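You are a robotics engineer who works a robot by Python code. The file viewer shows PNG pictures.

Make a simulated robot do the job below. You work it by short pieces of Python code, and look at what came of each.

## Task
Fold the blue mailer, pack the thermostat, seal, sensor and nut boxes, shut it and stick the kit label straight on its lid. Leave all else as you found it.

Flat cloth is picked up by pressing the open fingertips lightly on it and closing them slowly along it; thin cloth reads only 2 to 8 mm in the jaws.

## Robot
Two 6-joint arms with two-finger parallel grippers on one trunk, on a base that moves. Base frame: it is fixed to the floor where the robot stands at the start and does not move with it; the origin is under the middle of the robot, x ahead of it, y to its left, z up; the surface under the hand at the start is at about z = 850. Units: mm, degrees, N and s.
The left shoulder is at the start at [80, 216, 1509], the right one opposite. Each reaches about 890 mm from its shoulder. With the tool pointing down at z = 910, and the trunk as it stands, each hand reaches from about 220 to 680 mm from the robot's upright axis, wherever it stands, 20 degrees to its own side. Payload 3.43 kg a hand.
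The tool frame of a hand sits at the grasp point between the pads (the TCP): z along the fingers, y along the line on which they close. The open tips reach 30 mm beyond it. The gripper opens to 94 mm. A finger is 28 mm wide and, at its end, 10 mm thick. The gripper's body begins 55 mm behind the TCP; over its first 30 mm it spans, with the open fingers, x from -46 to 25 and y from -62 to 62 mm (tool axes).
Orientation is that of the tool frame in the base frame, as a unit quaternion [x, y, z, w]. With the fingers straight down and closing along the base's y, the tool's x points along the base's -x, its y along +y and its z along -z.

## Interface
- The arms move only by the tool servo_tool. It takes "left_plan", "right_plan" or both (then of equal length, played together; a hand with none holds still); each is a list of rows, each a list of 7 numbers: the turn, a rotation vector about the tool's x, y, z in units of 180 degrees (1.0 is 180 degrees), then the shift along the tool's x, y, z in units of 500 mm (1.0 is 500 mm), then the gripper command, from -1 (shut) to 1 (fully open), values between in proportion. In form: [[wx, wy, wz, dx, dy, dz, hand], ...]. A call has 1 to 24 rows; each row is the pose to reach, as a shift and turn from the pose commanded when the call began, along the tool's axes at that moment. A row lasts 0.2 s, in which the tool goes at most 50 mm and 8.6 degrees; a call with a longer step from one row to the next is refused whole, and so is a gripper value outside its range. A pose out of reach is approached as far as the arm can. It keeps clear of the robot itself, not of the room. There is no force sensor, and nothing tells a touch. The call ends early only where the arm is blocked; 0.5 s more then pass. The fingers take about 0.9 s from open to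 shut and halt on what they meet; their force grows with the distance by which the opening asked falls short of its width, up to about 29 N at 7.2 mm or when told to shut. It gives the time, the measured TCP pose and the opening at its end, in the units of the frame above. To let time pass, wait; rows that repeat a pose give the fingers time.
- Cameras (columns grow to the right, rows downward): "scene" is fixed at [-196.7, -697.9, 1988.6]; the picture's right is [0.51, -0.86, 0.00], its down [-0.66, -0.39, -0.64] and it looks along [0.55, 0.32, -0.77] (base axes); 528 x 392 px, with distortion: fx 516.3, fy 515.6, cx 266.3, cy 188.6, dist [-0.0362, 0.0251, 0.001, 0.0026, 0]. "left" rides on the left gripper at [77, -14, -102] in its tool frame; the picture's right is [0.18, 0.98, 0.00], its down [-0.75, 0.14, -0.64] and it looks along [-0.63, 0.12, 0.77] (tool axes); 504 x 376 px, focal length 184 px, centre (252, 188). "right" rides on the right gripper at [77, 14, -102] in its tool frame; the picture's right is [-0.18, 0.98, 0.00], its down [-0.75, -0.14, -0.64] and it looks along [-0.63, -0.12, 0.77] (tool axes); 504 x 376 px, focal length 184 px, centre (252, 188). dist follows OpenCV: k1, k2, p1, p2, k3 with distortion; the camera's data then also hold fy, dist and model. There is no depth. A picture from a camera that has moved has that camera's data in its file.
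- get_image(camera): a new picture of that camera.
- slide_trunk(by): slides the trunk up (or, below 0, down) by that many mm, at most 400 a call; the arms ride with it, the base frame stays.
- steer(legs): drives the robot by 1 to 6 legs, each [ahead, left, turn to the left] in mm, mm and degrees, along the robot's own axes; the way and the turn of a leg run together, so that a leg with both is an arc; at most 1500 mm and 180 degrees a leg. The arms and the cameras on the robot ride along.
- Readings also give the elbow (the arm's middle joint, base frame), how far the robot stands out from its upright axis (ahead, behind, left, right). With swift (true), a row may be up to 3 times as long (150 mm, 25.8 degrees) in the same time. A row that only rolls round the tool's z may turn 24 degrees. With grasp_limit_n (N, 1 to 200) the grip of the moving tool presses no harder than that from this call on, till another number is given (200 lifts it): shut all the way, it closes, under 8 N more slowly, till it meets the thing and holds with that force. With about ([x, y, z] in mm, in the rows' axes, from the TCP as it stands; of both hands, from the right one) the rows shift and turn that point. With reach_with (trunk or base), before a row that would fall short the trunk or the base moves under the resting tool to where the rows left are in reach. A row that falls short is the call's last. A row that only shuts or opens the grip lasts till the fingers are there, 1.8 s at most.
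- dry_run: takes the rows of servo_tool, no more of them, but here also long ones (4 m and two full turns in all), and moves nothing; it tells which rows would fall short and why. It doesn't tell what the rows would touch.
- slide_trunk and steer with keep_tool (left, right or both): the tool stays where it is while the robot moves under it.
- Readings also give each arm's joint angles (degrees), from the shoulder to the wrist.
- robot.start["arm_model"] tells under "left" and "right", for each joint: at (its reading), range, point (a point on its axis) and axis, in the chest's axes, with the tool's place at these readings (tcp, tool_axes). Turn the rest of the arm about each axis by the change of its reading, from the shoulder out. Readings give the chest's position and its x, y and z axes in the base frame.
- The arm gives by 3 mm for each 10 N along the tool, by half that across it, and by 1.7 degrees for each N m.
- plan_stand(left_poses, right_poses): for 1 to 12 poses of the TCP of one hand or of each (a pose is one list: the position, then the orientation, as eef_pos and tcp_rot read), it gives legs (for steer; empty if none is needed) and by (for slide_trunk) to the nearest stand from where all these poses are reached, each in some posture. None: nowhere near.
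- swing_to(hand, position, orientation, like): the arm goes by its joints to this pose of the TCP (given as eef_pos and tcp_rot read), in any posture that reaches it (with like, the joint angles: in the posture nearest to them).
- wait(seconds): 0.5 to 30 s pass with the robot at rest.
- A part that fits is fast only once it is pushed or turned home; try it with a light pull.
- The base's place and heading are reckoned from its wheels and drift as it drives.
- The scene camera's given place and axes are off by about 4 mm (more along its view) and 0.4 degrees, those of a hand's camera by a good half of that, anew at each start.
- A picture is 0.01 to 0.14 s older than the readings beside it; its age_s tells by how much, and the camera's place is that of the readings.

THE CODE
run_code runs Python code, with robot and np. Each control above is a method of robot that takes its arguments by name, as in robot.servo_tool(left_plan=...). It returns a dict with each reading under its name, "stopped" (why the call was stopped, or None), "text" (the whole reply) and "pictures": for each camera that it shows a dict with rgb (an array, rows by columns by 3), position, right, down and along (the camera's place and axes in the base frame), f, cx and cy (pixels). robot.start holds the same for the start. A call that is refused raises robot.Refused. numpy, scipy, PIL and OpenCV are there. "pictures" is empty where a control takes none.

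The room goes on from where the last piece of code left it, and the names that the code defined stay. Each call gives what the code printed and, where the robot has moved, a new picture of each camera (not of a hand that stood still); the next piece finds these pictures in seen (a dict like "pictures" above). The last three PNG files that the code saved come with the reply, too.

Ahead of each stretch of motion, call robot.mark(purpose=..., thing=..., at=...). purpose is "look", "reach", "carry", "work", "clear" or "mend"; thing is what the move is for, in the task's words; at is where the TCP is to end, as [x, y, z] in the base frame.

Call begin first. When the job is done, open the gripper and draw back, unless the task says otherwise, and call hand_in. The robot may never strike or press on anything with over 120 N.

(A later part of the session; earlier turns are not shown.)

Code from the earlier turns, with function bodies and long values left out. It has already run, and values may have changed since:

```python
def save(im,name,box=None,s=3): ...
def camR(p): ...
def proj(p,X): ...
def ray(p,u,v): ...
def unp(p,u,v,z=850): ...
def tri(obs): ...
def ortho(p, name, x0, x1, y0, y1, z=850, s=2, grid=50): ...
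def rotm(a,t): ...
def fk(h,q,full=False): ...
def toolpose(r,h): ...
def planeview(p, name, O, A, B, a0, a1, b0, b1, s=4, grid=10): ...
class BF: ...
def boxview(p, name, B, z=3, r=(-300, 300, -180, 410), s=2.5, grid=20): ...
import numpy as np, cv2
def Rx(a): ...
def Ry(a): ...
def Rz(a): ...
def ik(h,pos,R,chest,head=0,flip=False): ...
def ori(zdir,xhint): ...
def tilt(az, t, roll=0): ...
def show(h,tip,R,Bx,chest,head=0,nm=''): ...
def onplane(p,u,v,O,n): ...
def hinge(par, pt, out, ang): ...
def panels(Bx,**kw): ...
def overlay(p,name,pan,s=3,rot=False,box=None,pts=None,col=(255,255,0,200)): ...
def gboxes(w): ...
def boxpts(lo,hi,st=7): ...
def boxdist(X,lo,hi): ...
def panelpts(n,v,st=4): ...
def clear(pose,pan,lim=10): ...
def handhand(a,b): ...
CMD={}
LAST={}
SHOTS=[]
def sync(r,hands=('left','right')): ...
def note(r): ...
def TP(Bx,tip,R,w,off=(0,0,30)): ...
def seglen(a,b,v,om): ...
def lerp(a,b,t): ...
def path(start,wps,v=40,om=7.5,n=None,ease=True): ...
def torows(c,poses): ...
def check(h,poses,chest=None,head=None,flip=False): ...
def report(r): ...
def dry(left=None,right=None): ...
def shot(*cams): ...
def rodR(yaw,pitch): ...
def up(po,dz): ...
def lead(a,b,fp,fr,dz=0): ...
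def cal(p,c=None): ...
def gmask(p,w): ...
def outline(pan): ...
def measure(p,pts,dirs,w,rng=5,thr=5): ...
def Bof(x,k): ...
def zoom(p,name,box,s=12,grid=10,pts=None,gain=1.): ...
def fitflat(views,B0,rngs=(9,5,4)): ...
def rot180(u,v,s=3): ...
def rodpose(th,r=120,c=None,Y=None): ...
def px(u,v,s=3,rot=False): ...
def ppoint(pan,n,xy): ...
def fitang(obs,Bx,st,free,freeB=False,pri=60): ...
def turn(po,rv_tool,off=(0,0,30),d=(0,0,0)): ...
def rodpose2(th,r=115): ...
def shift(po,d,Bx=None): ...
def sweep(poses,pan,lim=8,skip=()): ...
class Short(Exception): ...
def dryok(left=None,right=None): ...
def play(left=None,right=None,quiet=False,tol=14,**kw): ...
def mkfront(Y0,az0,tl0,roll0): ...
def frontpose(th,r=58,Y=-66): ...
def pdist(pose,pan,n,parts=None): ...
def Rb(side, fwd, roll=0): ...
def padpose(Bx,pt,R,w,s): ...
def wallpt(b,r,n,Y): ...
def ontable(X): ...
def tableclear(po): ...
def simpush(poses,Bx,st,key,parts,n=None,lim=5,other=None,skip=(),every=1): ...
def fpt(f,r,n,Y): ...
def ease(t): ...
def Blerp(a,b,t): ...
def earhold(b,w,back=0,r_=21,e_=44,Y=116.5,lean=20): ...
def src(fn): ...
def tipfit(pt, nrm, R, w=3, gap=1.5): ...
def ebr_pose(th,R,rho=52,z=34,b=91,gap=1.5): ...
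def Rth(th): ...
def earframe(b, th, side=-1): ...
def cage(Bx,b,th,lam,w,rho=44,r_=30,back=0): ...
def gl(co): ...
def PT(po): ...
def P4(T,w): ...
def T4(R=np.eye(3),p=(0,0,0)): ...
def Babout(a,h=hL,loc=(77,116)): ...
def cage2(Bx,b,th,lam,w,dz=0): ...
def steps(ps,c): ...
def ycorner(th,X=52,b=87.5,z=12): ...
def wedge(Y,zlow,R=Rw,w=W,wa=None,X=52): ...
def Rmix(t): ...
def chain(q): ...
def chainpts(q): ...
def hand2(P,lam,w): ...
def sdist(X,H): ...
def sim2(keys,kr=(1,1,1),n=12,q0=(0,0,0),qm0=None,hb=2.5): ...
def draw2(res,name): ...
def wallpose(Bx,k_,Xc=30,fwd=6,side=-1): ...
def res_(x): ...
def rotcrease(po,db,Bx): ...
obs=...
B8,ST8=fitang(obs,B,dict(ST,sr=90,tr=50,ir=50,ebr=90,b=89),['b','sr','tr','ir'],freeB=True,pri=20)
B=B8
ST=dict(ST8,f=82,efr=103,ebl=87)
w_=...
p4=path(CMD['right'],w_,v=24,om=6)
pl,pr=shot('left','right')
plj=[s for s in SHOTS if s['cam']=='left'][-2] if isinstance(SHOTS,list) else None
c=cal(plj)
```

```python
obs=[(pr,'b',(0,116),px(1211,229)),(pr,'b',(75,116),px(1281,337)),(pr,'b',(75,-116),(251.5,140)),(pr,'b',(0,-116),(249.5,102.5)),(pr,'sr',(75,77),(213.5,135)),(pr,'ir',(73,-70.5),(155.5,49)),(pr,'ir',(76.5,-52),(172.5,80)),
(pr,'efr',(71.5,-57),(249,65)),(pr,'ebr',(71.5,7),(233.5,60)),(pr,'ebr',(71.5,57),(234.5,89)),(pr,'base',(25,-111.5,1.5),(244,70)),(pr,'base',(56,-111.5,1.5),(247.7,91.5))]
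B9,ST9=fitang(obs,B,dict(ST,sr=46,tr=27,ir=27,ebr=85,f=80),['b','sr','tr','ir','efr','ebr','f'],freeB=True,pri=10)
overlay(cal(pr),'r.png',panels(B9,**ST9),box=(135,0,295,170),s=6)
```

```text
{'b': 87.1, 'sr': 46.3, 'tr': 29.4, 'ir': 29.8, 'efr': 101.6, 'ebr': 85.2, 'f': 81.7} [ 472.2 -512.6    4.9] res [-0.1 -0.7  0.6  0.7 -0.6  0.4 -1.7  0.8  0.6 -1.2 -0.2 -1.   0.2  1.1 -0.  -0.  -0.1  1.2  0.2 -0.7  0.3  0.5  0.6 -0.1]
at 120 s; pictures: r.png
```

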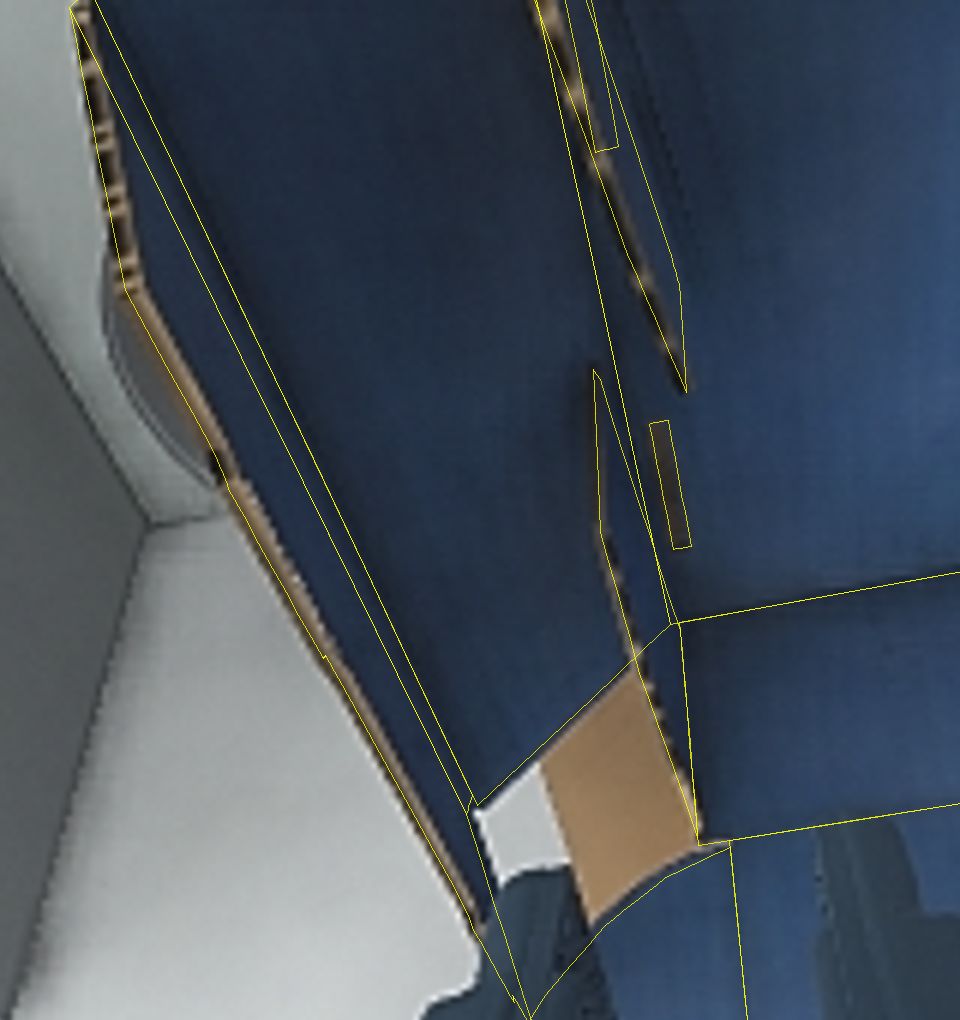

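```python
B=B9; ST=dict(ST9,f=81)
def fearframe(f,th,side=-1):
    tf=np.radians(f); u=np.array([-np.cos(tf),0,np.sin(tf)]); nin=np.array([np.sin(tf),0,np.cos(tf)]); t=np.radians(th); y=np.array([0,side,0.])
    return np.array([-77,116*side,1.2]),y*np.cos(t)+nin*np.sin(t),u,y*np.sin(t)-nin*np.cos(t)
def fcage(Bx,f,th,lam,w,rho=42,r_=40,back=0,dn=0,side=-1):
    h,e,u,n=fearframe(f,th,side); l=np.radians(lam)
    z=e*np.sin(l)-u*np.cos(l); x=-e*np.cos(l)-u*np.sin(l); R=np.c_[x,np.cross(z,x),z]
    return TP(Bx,h+e*rho+u*r_+n*dn-z*back,R,w)
sync(LAST,['right']); CMD['right']=(CMD['right'][0],CMD['right'][1],30.)
lam=8
pa=path(CMD['right'],[fcage(B,81,101.6,lam,64,back=60,dn=-24),fcage(B,81,101.6,lam,64,back=14,dn=-23),fcage(B,81,101.6,lam,50,back=2,dn=-17)],v=28,om=6)
pa+=[fcage(B,81,101.6,lam,20,dn=-10),fcage(B,81,101.6,lam,5.5,dn=-4),fcage(B,81,101.6,lam,5.5,dn=0),fcage(B,81,101,lam,5.5,dn=0)]
for i,po in enumerate(pa): print(i,B.b(po[0]+po[1][:,2]*30).round(),round(po[2]),clear(po,panels(B,**ST),10),handhand(po,CMD['left'])[0])
ths=[96,89,81,73,65,57,50,46]
pb=[fcage(B,81,t,lam,5.5) for t in ths]
for t,po in zip(ths,pb):
    s_=min(46,np.degrees(np.arctan2(4+67*np.sin(np.radians(t))*np.sin(np.radians(9))-3,max(1e-3,67*np.cos(np.radians(t))-1))))
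    print(t,round(s_),{k:v for k,v in clear(po,panels(B,**dict(ST,efr=t,sr=s_)),10).items() if 'efr' not in k},handhand(po,CMD['left'])[0])
print(dryok(None,pa+pb),steps(pa+pb,CMD['right']))
```

```text
0 [  -8. -104.  156.] 35 {} 112.2
1 [-26. -98. 139.] 45 {} 100.5
2 [-45. -92. 122.] 54 {} 91.9
3 [-63. -86. 105.] 63 {} 83.6
4 [-58. -86.  82.] 64 {'f+/f': 8.1, 'f-/efr': 8.1} 77.8
5 [-50. -86.  58.] 62 {'f+/f': 8.6, 'g+/f': 7.6, 'f-/efr': 7.6, 'g-/efr': 8.9, 'body/ir': 5.9} 76.9
6 [-47. -91.  49.] 50 {'g+/f': 9.7, 'f-/efr': 6.8, 'g-/efr': 6.8, 'body/ir': -4.3} 80.8
7 [-45. -98.  47.] 20 {'f-/efr': -1.2, 'g-/efr': -1.2, 'body/ir': -6.3} 87.5
8 [ -43. -104.   47.] 6 {'f+/efr': 5.5, 'f-/efr': -2.4, 'g+/efr': 5.5, 'g-/efr': -2.4, 'body/ir': -6.3} 93.3
9 [ -43. -108.   47.] 6 {'f+/efr': 1.5, 'f-/efr': 1.6, 'g+/efr': 1.5, 'g-/efr': 1.6, 'body/ir': -6.3} 97.1
10 [ -43. -108.   47.] 6 {'f+/efr': 1.0, 'f-/efr': 1.9, 'g+/efr': 1.0, 'g-/efr': 1.8, 'body/ir': -6.2} 97.7
96 46 {'body/ir': -5.6} 103.1
89 46 {'body/ir': -5.0} 111.5
81 46 {'body/ir': -4.3} 114.3
73 31 {} 113.0
65 21 {} 113.3
57 15 {} 115.2
50 12 {} 113.8
46 11 {} 109.4
(True, 'every row is in reach') (np.float64(25.0), np.float64(8.0))
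at 120 s; pictures: scene
```

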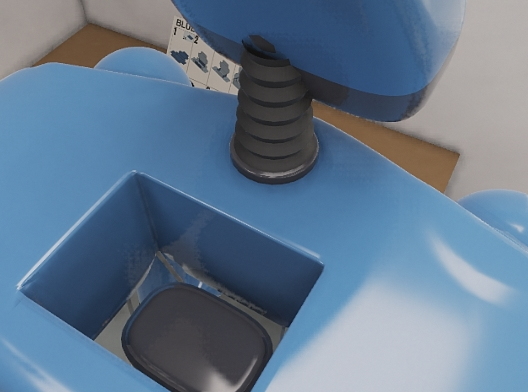

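```python
def fc(th,w,**k): return fcage(B,81,th,8,w,rho=45,**k)
pa=path(CMD['right'],[fc(101.6,64,back=60,dn=-24),fc(101.6,64,back=14,dn=-23),fc(101.6,46,back=2,dn=-17)],v=28,om=6)
pa+=[fc(101.6,14,dn=-10),fc(101.6,5.5,dn=-4),fc(101.6,5.5),fc(100,5.5)]
pb=[fc(t,5.5) for t in (95,88,80,72,64,56,49,46)]
pc=[fc(49,5.5),fc(56,5.5),fc(64,30),fc(72,34,back=4),fc(79,34,back=22,dn=-3),fc(85,34,back=50,dn=-6),fc(89,34,back=80,dn=-6),fc(90,34,back=104,dn=-2)]
print(steps(pa+pb+pc,CMD['right']))
r=play(None,pa+pb)
pmid=shot('right')
r=play(None,pc)
pl,pr=shot('left','right')
overlay(cal(pmid),'m.png',panels(B,**dict(ST,efr=46,sr=12)),s=2)
overlay(cal(pr),'r.png',panels(B,**dict(ST,efr=80)))
```

```text
(np.float64(30.1), np.float64(8.0))
left tcp [ 480.1 -395.   901.2] err [-2.3 -2.7  0. ] rot err [ 0.3  0.4 -0.6] w 6.6 q [-15. -13. 105.  -8. -66.  18.]
right tcp [ 425.5 -657.3  928.5] err [-0.3  4.1  2.4] rot err [ 0.3 -0.3 -0.4] w 6.5 q [-25. -14. 113. -10. -86.  65.]
t 124.7 chest [49.1, -541.7, 1475.1] stopped None
left tcp [ 480.2 -395.   901.8] err [-2.2 -2.7  0.6] rot err [ 0.1  0.2 -0.4] w 6.6 q [-15. -13. 105.  -8. -66.  18.]
right tcp [ 402.5 -632.8 1026.7] err [-1.7  0.  -0.7] rot err [ 0.1  0.2 -0.2] w 34.1 q [ -29.  -15.  131.   -7. -101.   23.]
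t 126.7 chest [49.4, -541.8, 1475.3] stopped None
at 127 s; pictures: scene, right, m.png, r.png
```

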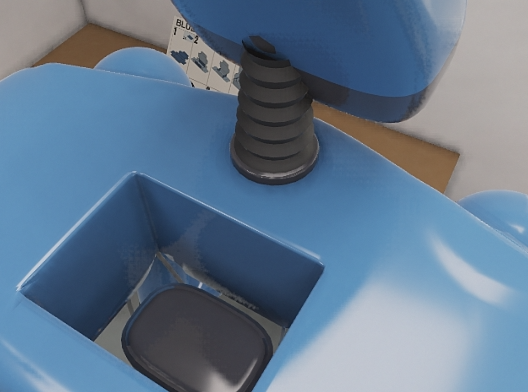

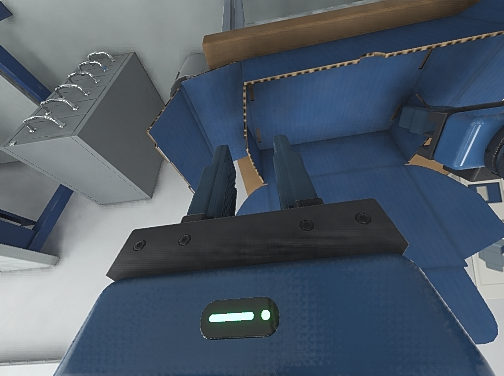

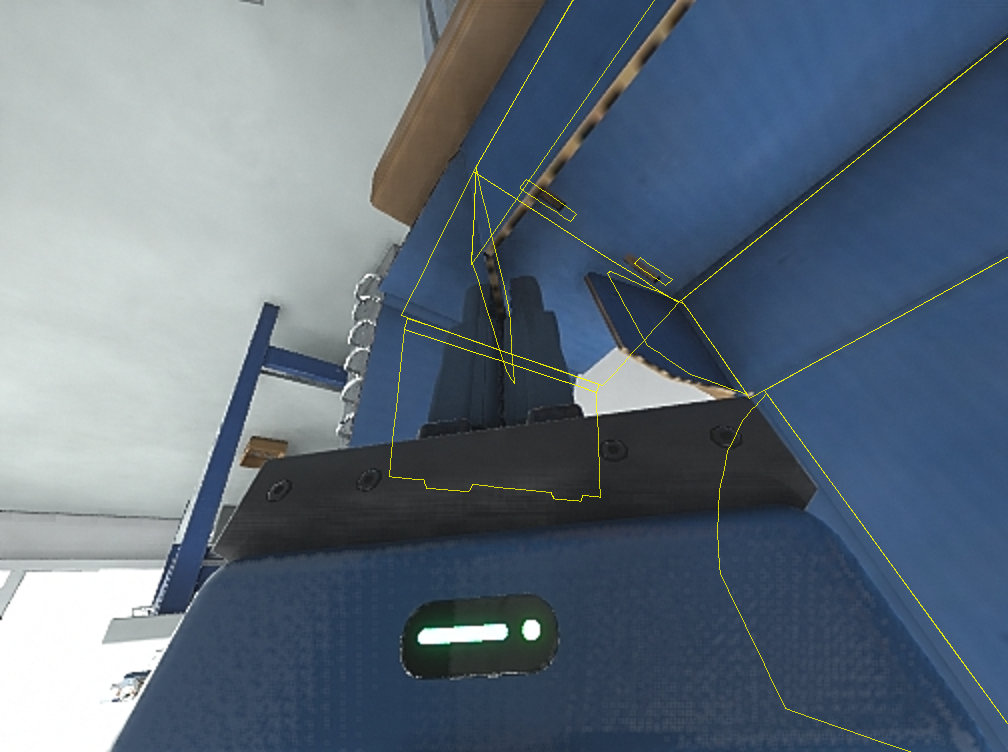

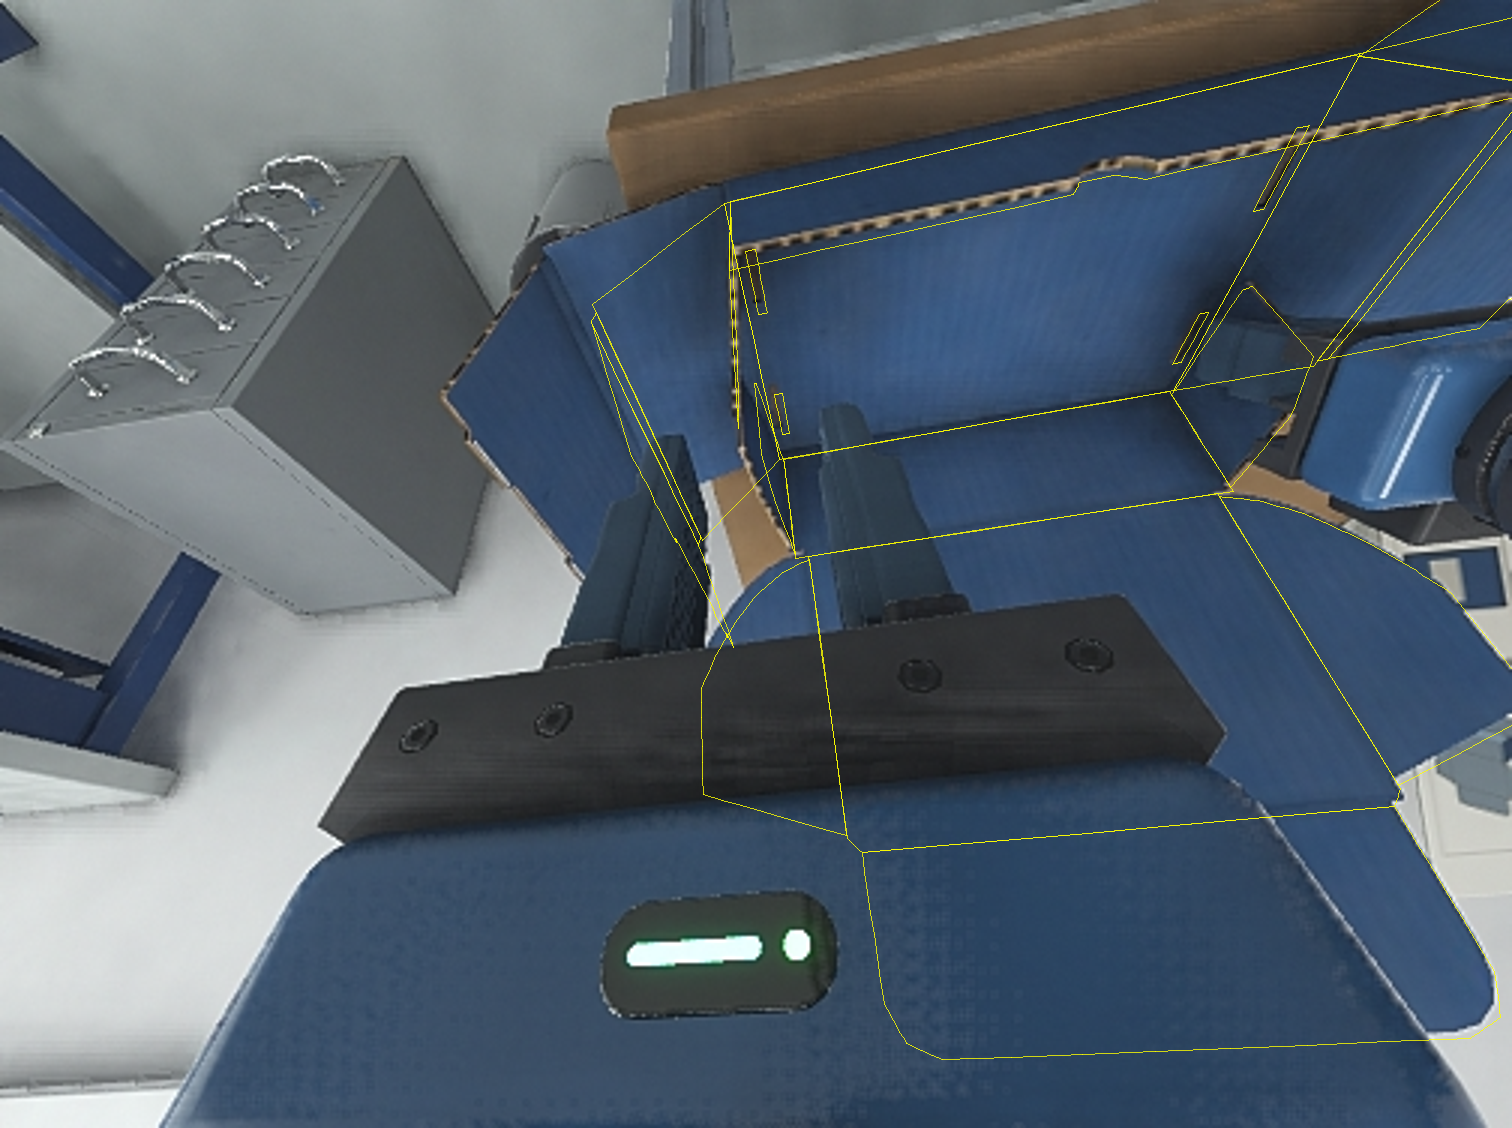

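```python
zoom(pr,'z.png',(135,50,295,200),s=7,gain=1.8)
obs=[(pr,'b',(0,116),px(1172,391)),(pr,'b',(75,116),px(1229,488)),(pr,'b',(75,-116),px(797,554)),(pr,'b',(0,-116),px(783,456)),(pr,'sr',(75,-77),px(541,246)),(pr,'ir',(73,-70.5),px(445,393)),(pr,'ir',(76.5,-52),px(466,440)),
(pr,'efr',(71.5,-57),px(737,416)),(pr,'ebr',(71.5,57),px(741,448)),(pr,'f',(74.5,116),px(736,250)),(pr,'f',(74.5,10),px(1072,184)),(pr,'base',(-77,-118.5),px(724,184))]
B10,ST10=fitang(obs,B,dict(ST,sr=28,tr=27,ir=27,ebr=80,f=79,efr=80),['b','sr','tr','ir','efr','ebr','f'],freeB=True,pri=10)
overlay(cal(pr),'r.png',panels(B10,**ST10))
```

```text
{'b': 87.0, 'sr': 15.3, 'tr': 27.7, 'ir': 26.8, 'efr': 80.6, 'ebr': 78.6, 'f': 82.3} [ 467.6 -513.5    3.9] res [-1.4 -0.9  0.9  0.3 -2.  -0.5 -1.2 -1.2  1.8  0.2 -1.  -0.   1.  -0.2  0.   0.4  0.2  0.6 -2.3  1.6  3.  -0.4 -0.5  0.4]
at 127 s; pictures: z.png, r.png
```

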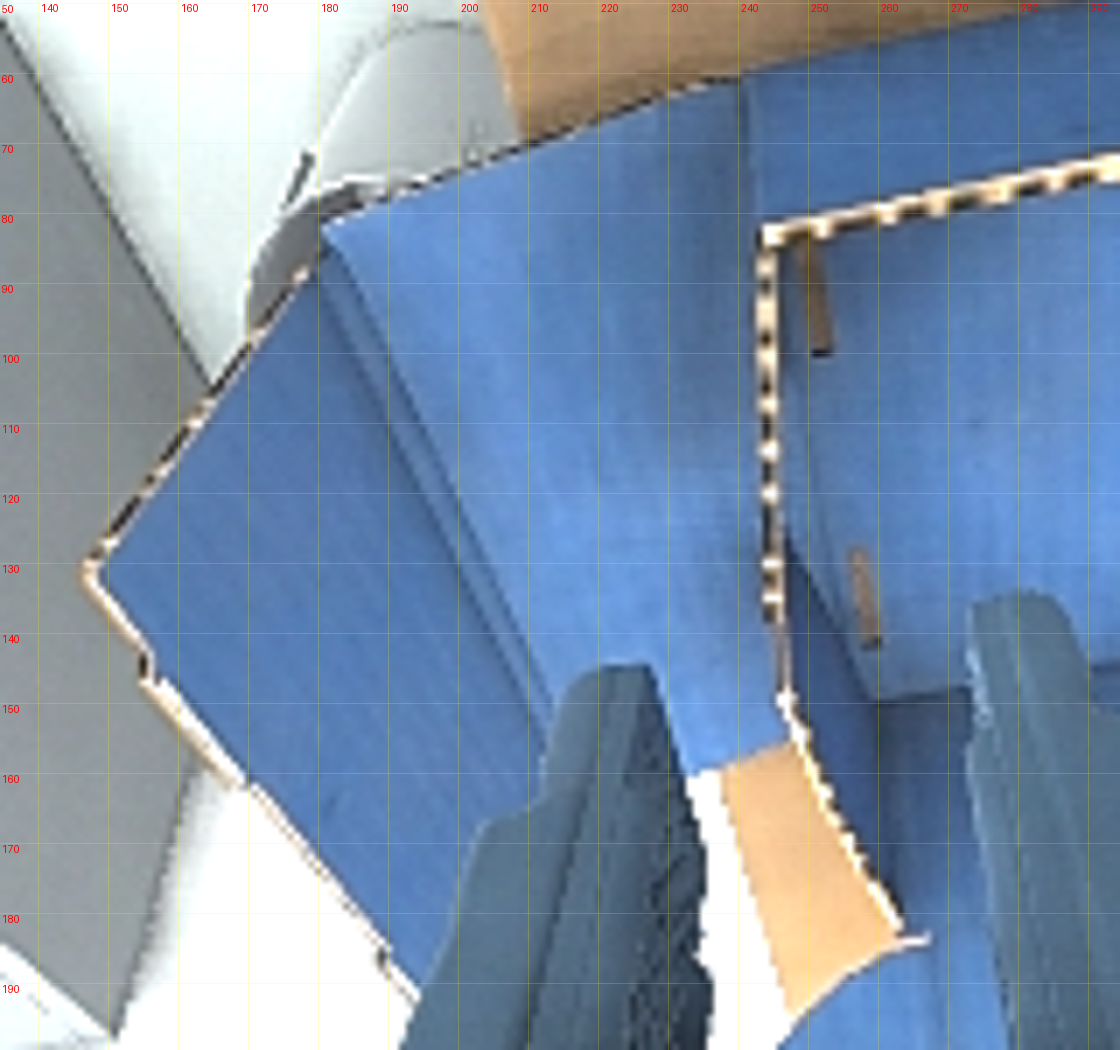

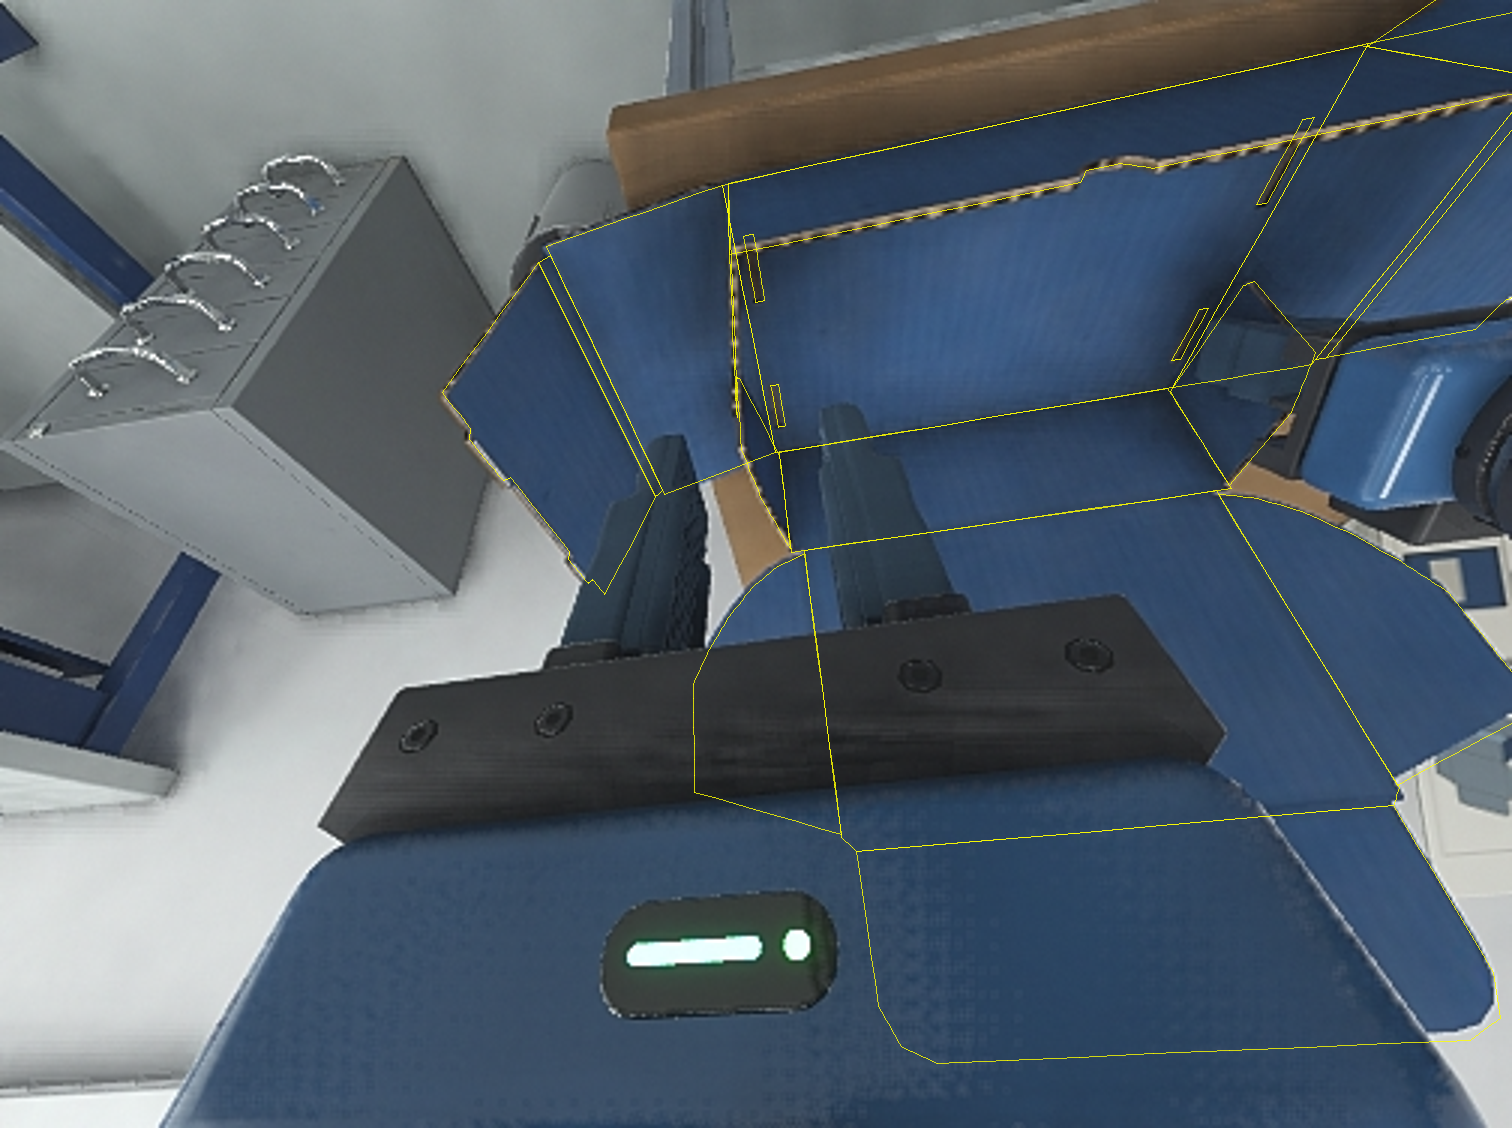

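```python
B=B10; ST=dict(ST10)
for h,w0 in(('left',0.),('right',34.)):
    sync(LAST,[h]); CMD[h]=(CMD[h][0],CMD[h][1],w0)
KEY=[(262,40,42,30),(238,12,46,30),(208,30,48,32),(176,46,48,38),(146,56,46,48),(124,60,42,55),(124,62,22,46),(124,61,8,41),(123.5,55,0,37)]
for kr in ((1,.6,.6),(1,1,1),(1,1.6,1.6)):
    rs=sim2(KEY,kr,n=10,q0=(15.3,27.5,27),qm0=(30.6,55,54)); print(kr,[x[1].round().astype(int).tolist() for x in rs])
    if kr[1]==1: draw2(rs,'sim.png')
```

```text
(1, 0.6, 0.6) [[15, 28, 27], [36, 39, 33], [68, 36, 28], [66, 48, 46], [87, 37, 36], [87, 50, 48], [87, 61, 56], [88, 70, 65]]
(1, 1, 1) [[15, 28, 27], [39, 31, 29], [68, 35, 29], [66, 48, 46], [87, 37, 36], [87, 50, 48], [87, 61, 56], [88, 70, 65]]
(1, 1.6, 1.6) [[15, 28, 27], [39, 31, 29], [69, 31, 29], [81, 37, 34], [87, 37, 36], [87, 51, 47], [87, 62, 55], [88, 70, 64]]
at 127 s; pictures: sim.png
```

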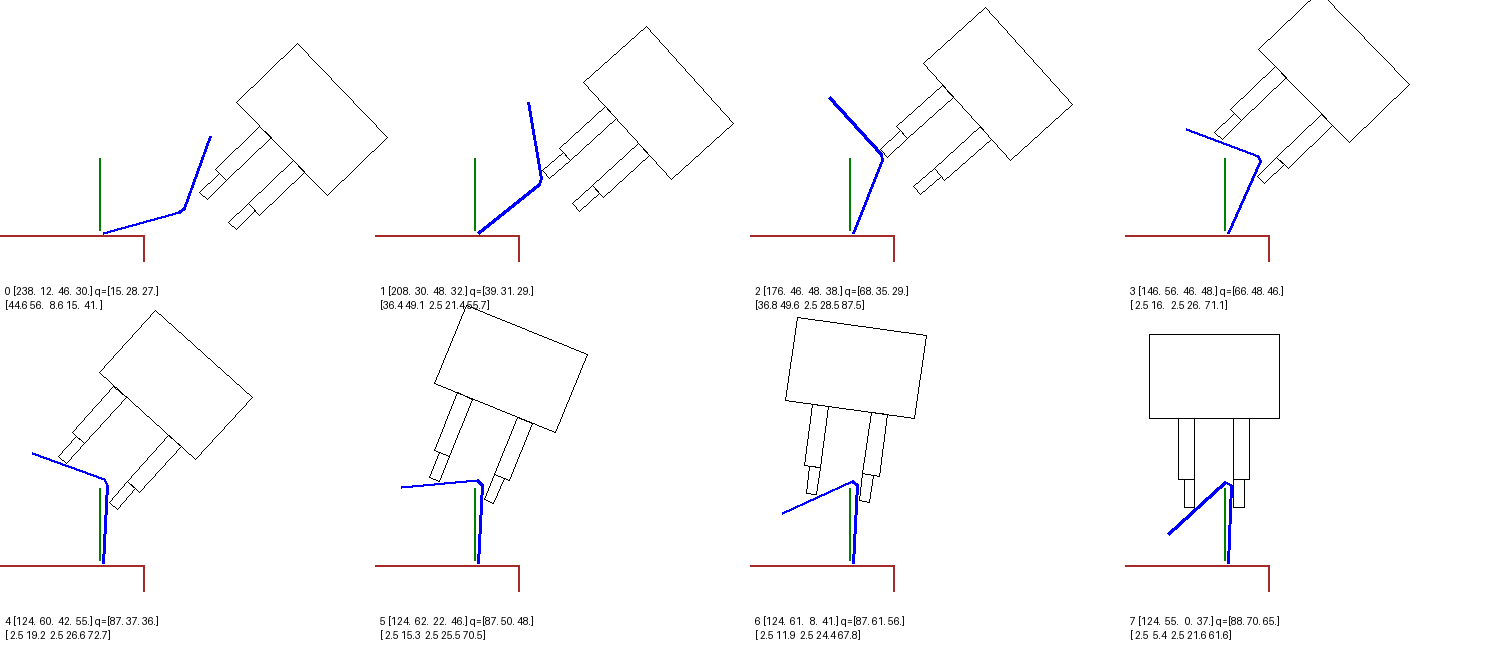

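```python
KEY=[(266,42,42,36),(240,10,46,40),(206,27,47,42),(174,44,46,48),(146,55,44,54),(124,60,42,55),(125,61,30,50)]
rs=sim2(KEY,(1,1,1),n=10,q0=(15.3,27.5,27),qm0=(30.6,55,54)); print([x[1].round().astype(int).tolist() for x in rs])
wp=lambda k_,Xc=26,fwd=10: wallpose(B,k_,Xc=Xc,fwd=fwd)
ap=path(CMD['right'],[wp((205,135,12,34),Xc=-25,fwd=14),wp((275,95,32,34),Xc=10),wp(KEY[0]),wp(KEY[1])],v=38,om=7.8)
print(len(ap),sweep(ap,panels(B,**ST),20))
p2=path(ap[-1],[wp(k_) for k_ in KEY[2:]],v=18,om=6)
print(len(p2),sweep(p2,panels(B,**ST),20,skip=('sr','tr','ir','ebr','efr')),dryok(None,ap+p2))
```

```text
[[15, 28, 27], [50, 31, 27], [75, 32, 27], [65, 48, 46], [87, 37, 36], [86, 46, 43]]
9 {'f+/ir': (0.6, 8), 'g+/ir': (7.1, 8), 'f+/tr': (18.5, 8)}
11 {} (True, 'every row is in reach')
at 127 s; pictures: scene
```

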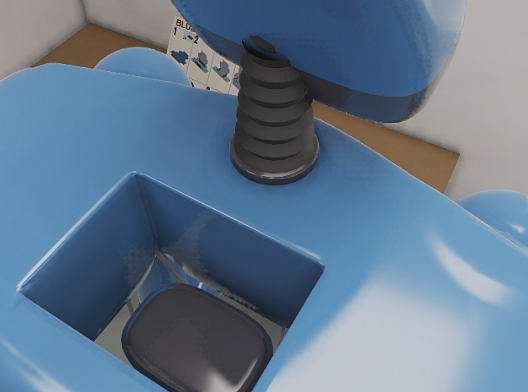

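```python
robot.mark(purpose='reach',thing='right side wall of the blue mailer',at=[float(v) for v in ap[-1][0]])
r=play(None,ap)
robot.mark(purpose='work',thing='right side wall of the blue mailer',at=[float(v) for v in p2[-1][0]])
r=play(None,p2)
pl,pr=shot('left','right')
st=dict(ST,sr=86,tr=46,ir=43,ebr=88,efr=88)
overlay(cal(pr),'r.png',panels(B,**st)); overlay(cal(pl),'l.png',panels(B,**st),s=2)
```

```text
left tcp [ 480.2 -394.9  901.8] err [0.  0.1 0. ] rot err [ 0.   0.  -0.1] w 6.6 q [-15. -13. 105.  -8. -66.  18.]
right tcp [ 505.4 -757.6  896.5] err [1.2 1.7 0.3] rot err [-0.1 -0.3 -0.2] w 40.0 q [ 23.   7.  75.  45. -96. -32.]
t 129.5 chest [49.4, -541.8, 1475.3] stopped None
left tcp [ 480.7 -394.5  901.6] err [ 0.5  0.5 -0.2] rot err [-0.1 -0.  -0. ] w 6.6 q [-15. -13. 105.  -8. -66.  18.]
right tcp [ 496.1 -627.5  950.6] err [1.2 2.8 0.2] rot err [ 0.2 -0.1  0.1] w 50.3 q [ -4.  -2. 101.  30. -89.  -1.]
t 132.0 chest [49.4, -541.5, 1475.3] stopped None
at 132 s; pictures: scene, right, r.png, l.png
```

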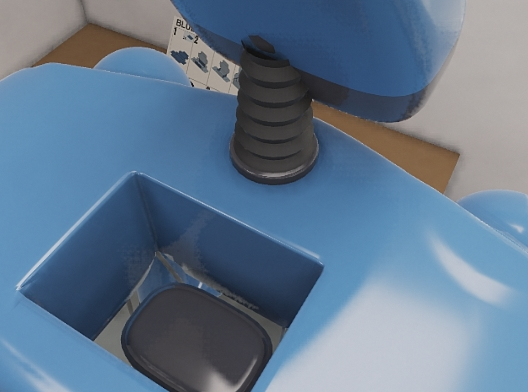

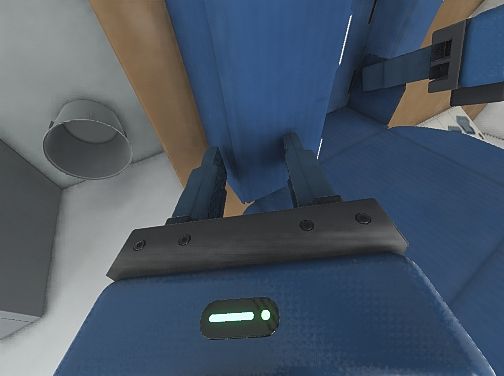

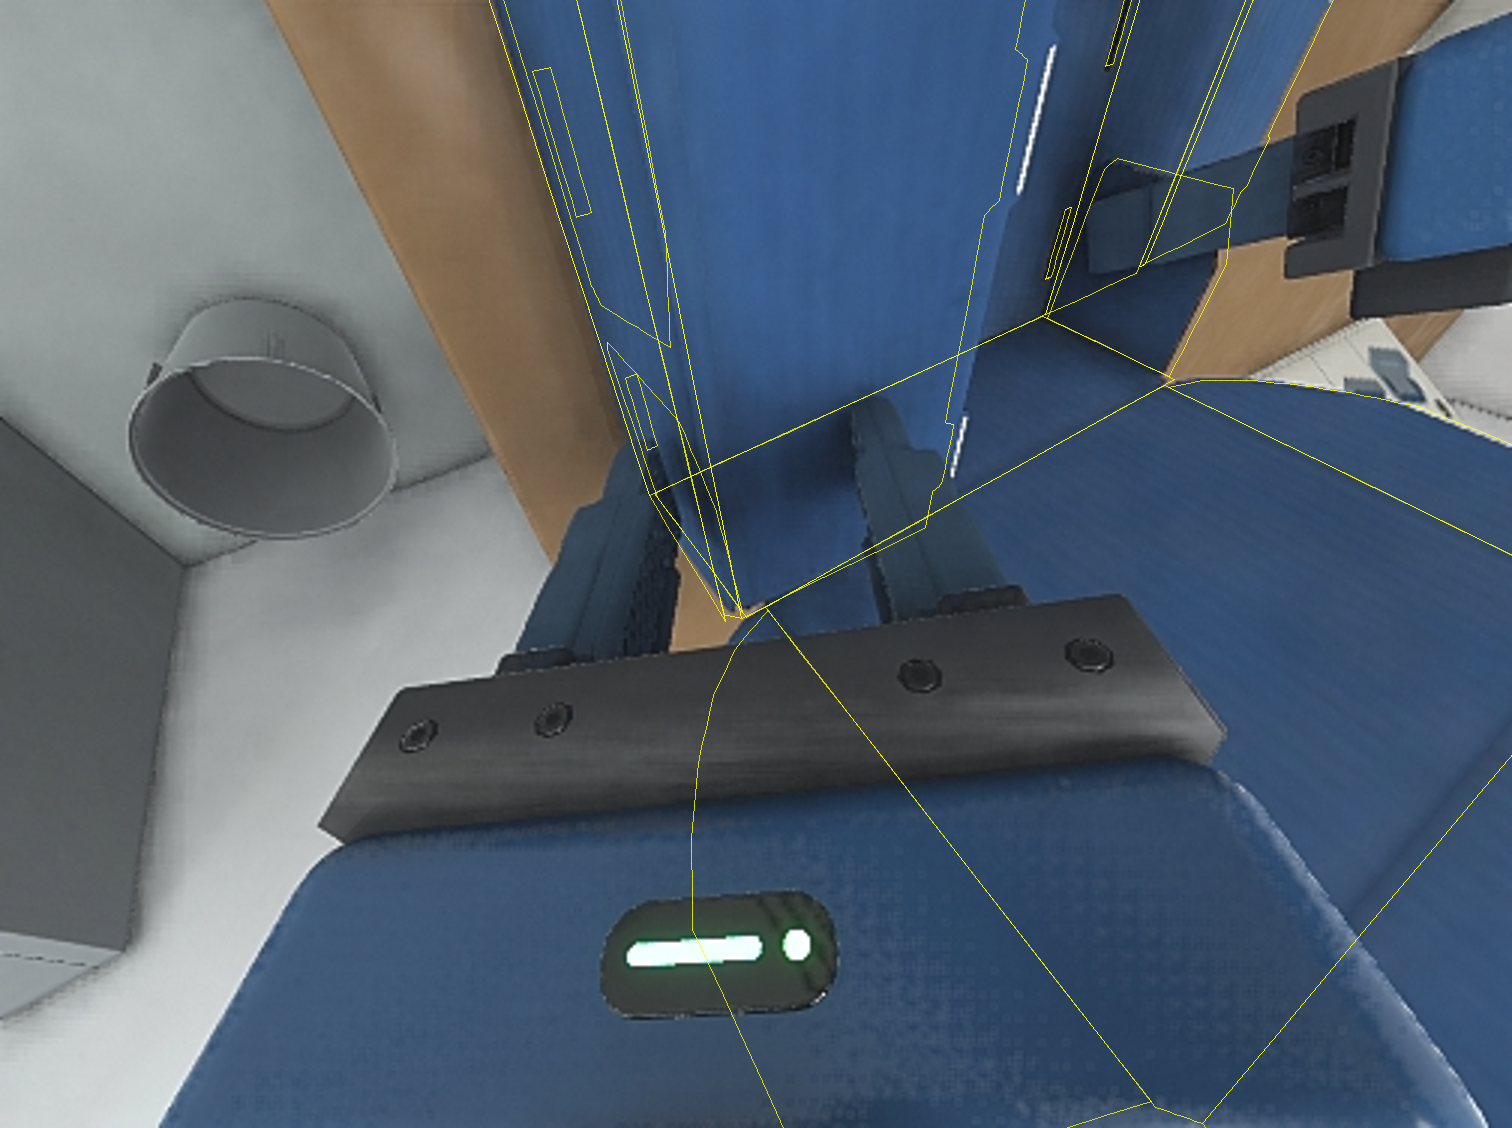

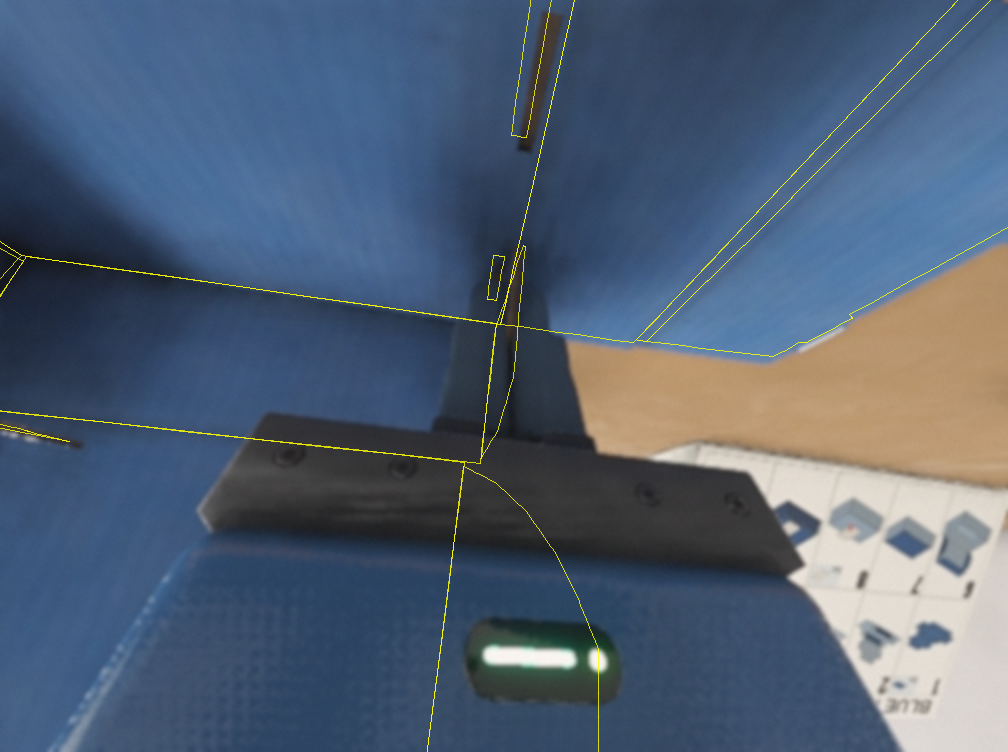

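```python
B=BF(467.6,-513,3.5,851.5)
sync(LAST,['right']); CMD['right']=(CMD['right'][0],CMD['right'][1],50.)
wp=lambda k_,Xc=28,fwd=10: wallpose(B,k_,Xc=Xc,fwd=fwd)
K3=[(124.5,62,22,46),(124.5,62,14,43),(124.5,61,7,40),(124.5,59,2,38),(124,55,0,37)]
p3=[wp(k_) for k_ in K3]
p3=[(p[0],p[1],p3[min(i+1,len(p3)-1)][2]) for i,p in enumerate(p3)]
print(steps(p3,CMD['right']),sweep(p3,panels(B,**ST),20,skip=('sr','tr','ir','ebr','efr')))
r=play(None,p3)
pl,pr=shot('left','right')
st=dict(ST,sr=88,tr=68,ir=64,ebr=88,efr=88)
overlay(cal(pr),'r.png',panels(B,**st))
```

```text
(np.float64(4.8), np.float64(8.3)) {}
left tcp [ 480.4 -393.7  899.9] err [ 0.2  1.3 -1.9] rot err [-0.   0.   0.1] w 6.6 q [-15. -13. 105.  -8. -66.  18.]
right tcp [ 496.5 -617.7  938.1] err [-0.3 -0.8  2.1] rot err [-0.3 -0.2  0. ] w 37.7 q [-22.   0. 101.  -4. -92.  19.]
t 133.5 chest [49.2, -541.3, 1475.3] stopped None
at 133 s; pictures: scene, right, r.png
```

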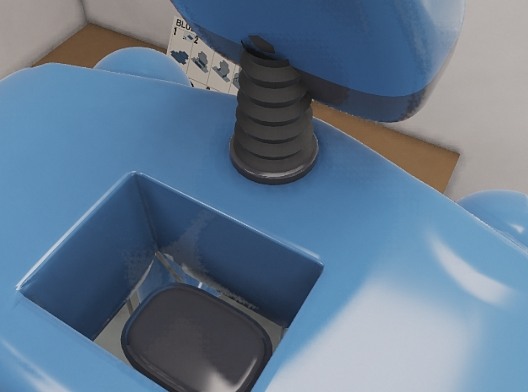

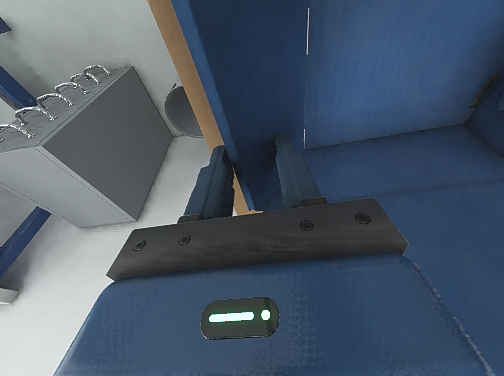

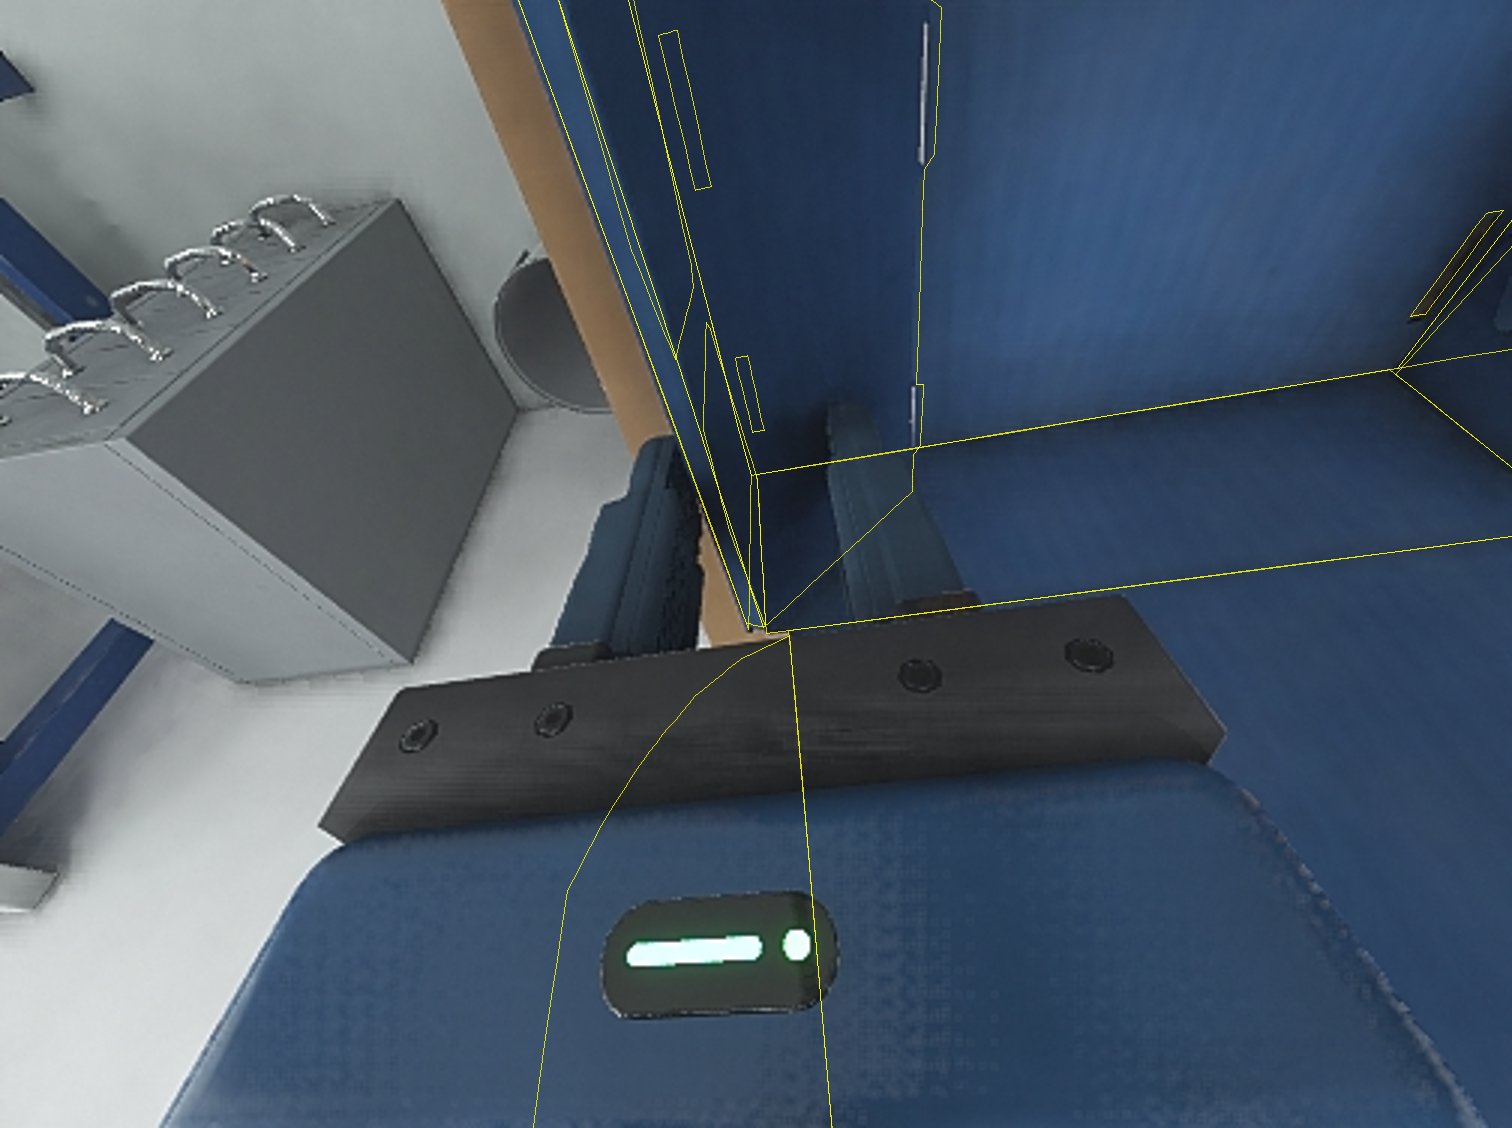

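```python
def wallgrip(Bx,z,w,Xc=28,fwd=10,u=115,side=-1): return TP(Bx,[Xc,side*u,z],Rb(0,fwd,0),w)
p4=[wp((123.5,48,0,36)),wp((123,39,0,32)),wp((122.5,31,0,26)),wp((122,26,0,20))]
p4=[(p[0],p[1],w0) for p,w0 in zip(p4,(32,26,19,12))]+[wallgrip(B,24,0,u=114),wallgrip(B,24,0),wallgrip(B,24,0),wallgrip(B,22,0),wallgrip(B,19,0)]
lp=[rotcrease(CMD['left'],2.6*ease((i+1)/4),B) for i in range(len(p4))]
print(sweep(p4,panels(B,**dict(ST,b=90)),20,skip=('sr','tr','ir','ebr','efr')))
r=play(lp,p4)
pl,pr=shot('left','right')
st=dict(ST,sr=90,tr=90,ir=90,ebr=90,efr=90,b=89.6)
overlay(cal(pr),'r.png',panels(B,**st)); save(np.clip(pr['rgb']*2.,0,255).astype(np.uint8),'z.png',box=(150,0,350,200),s=5)
```

```text
{'body/lid': (17.3, 0), 'body2/lid': (18.5, 1), 'body/dr': (17.3, 0), 'body2/dr': (18.5, 0), 'f+/base': (14.2, 8), 'f-/base': (14.2, 8)}
time: 135.2
left_eef_pos: [481.7, -393.3, 899.3]
left_tcp_rot: [-0.013, 0.967, 0.002, 0.254]
left_gripper_width: 6.6
left_joint angles: [-15.6, -14.8, 0.0, 104.6, -9.1, -61.6, 19.2]
left_elbow: [73.3, -310.2, 1116.5]
right_eef_pos: [503.6, -623.8, 932.0]
right_tcp_rot: [-0.031, 0.995, 0.008, 0.09]
right_gripper_width: 12.7
right_joint angles: [-20.9, 0.5, 0.0, 100.1, -2.5, -90.6, 17.3]
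right_elbow: [168.3, -742.5, 1110.2]
left joints allow a turn about the tool's z of: [190.0, -150.0]
right joints allow a turn about the tool's z of: [150.0, -190.0]
trunk travel left (down, up): [-807.0, 33.0]
robot x, y, heading: [53.6, -544.2, 0.2]
stands out: [488.0, 349.0, 335.0, 329.0]
chest position: [50.8, -543.3, 1474.6]
chest axes: [[1.0, 0.0038, -0.0008], [-0.0038, 1.0, 0.0005], [0.0008, -0.0005, 1.0]]
stopped in row 7 (right hand): the arm was blocked; the commanded pose is now the measured one
left tcp [ 481.7 -393.3  899.3] err [3.7 1.8 0.1] rot err [ 0.1 -0.3  0.2] w 6.6 q [-16. -15. 105.  -9. -62.  19.]
right tcp [ 503.6 -623.8  932. ] err [ 6.2  2.6 32. ] rot err [ 0.6 -0.3  0.1] w 12.7 q [-21.   0. 100.  -2. -91.  17.]
t 135.2 chest [50.8, -543.3, 1474.6] stopped stopped in row 7 (right hand): the arm was blocked; the commanded pose is now the measured one
Traceback (most recent call last):
  File "code118", line 7, in <module>
    r=play(lp,p4)
  File "code39", line 26, in play
    print(r['text']); report(r); raise Short('ended early')
                                 ^^^^^^^^^^^^^^^^^^^^^^^^^^
Short: ended early
at 135 s; pictures: scene, right, left
```

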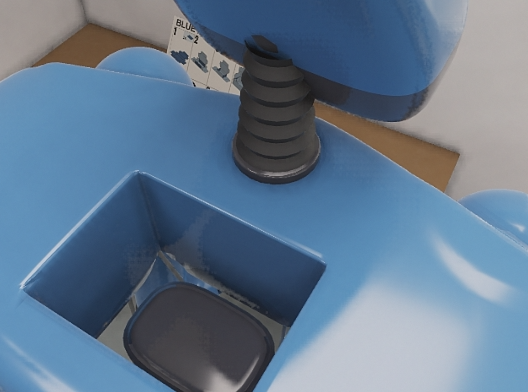

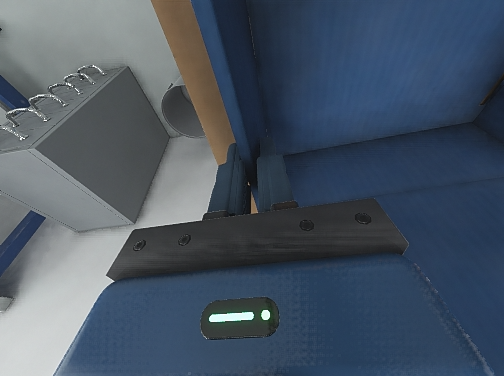

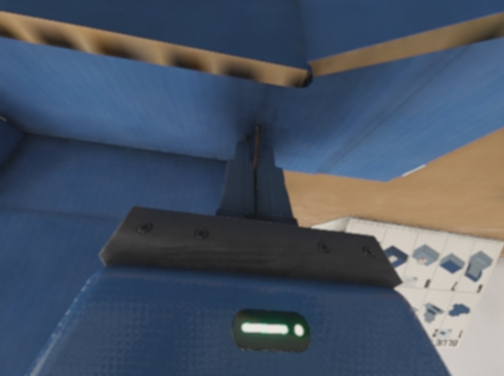

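```python
for h in ('left','right'):
    sync(LAST,[h]); CMD[h]=(CMD[h][0],CMD[h][1],0.)
pl,pr=shot('left','right')
st=dict(ST,sr=90,tr=90,ir=90,ebr=90,efr=90,b=89.6,f=90)
overlay(cal(pr),'r.png',panels(B,**st)); overlay(cal(pl),'l.png',panels(B,**st),s=2)
zoom(pr,'z.png',(185,0,315,175),s=7,gain=2.4)
print(B.b(CMD['right'][0]+CMD['right'][1][:,2]*30).round(1))
```

```text
[  34.6 -112.5   51. ]
at 136 s; pictures: r.png, l.png, z.png
```

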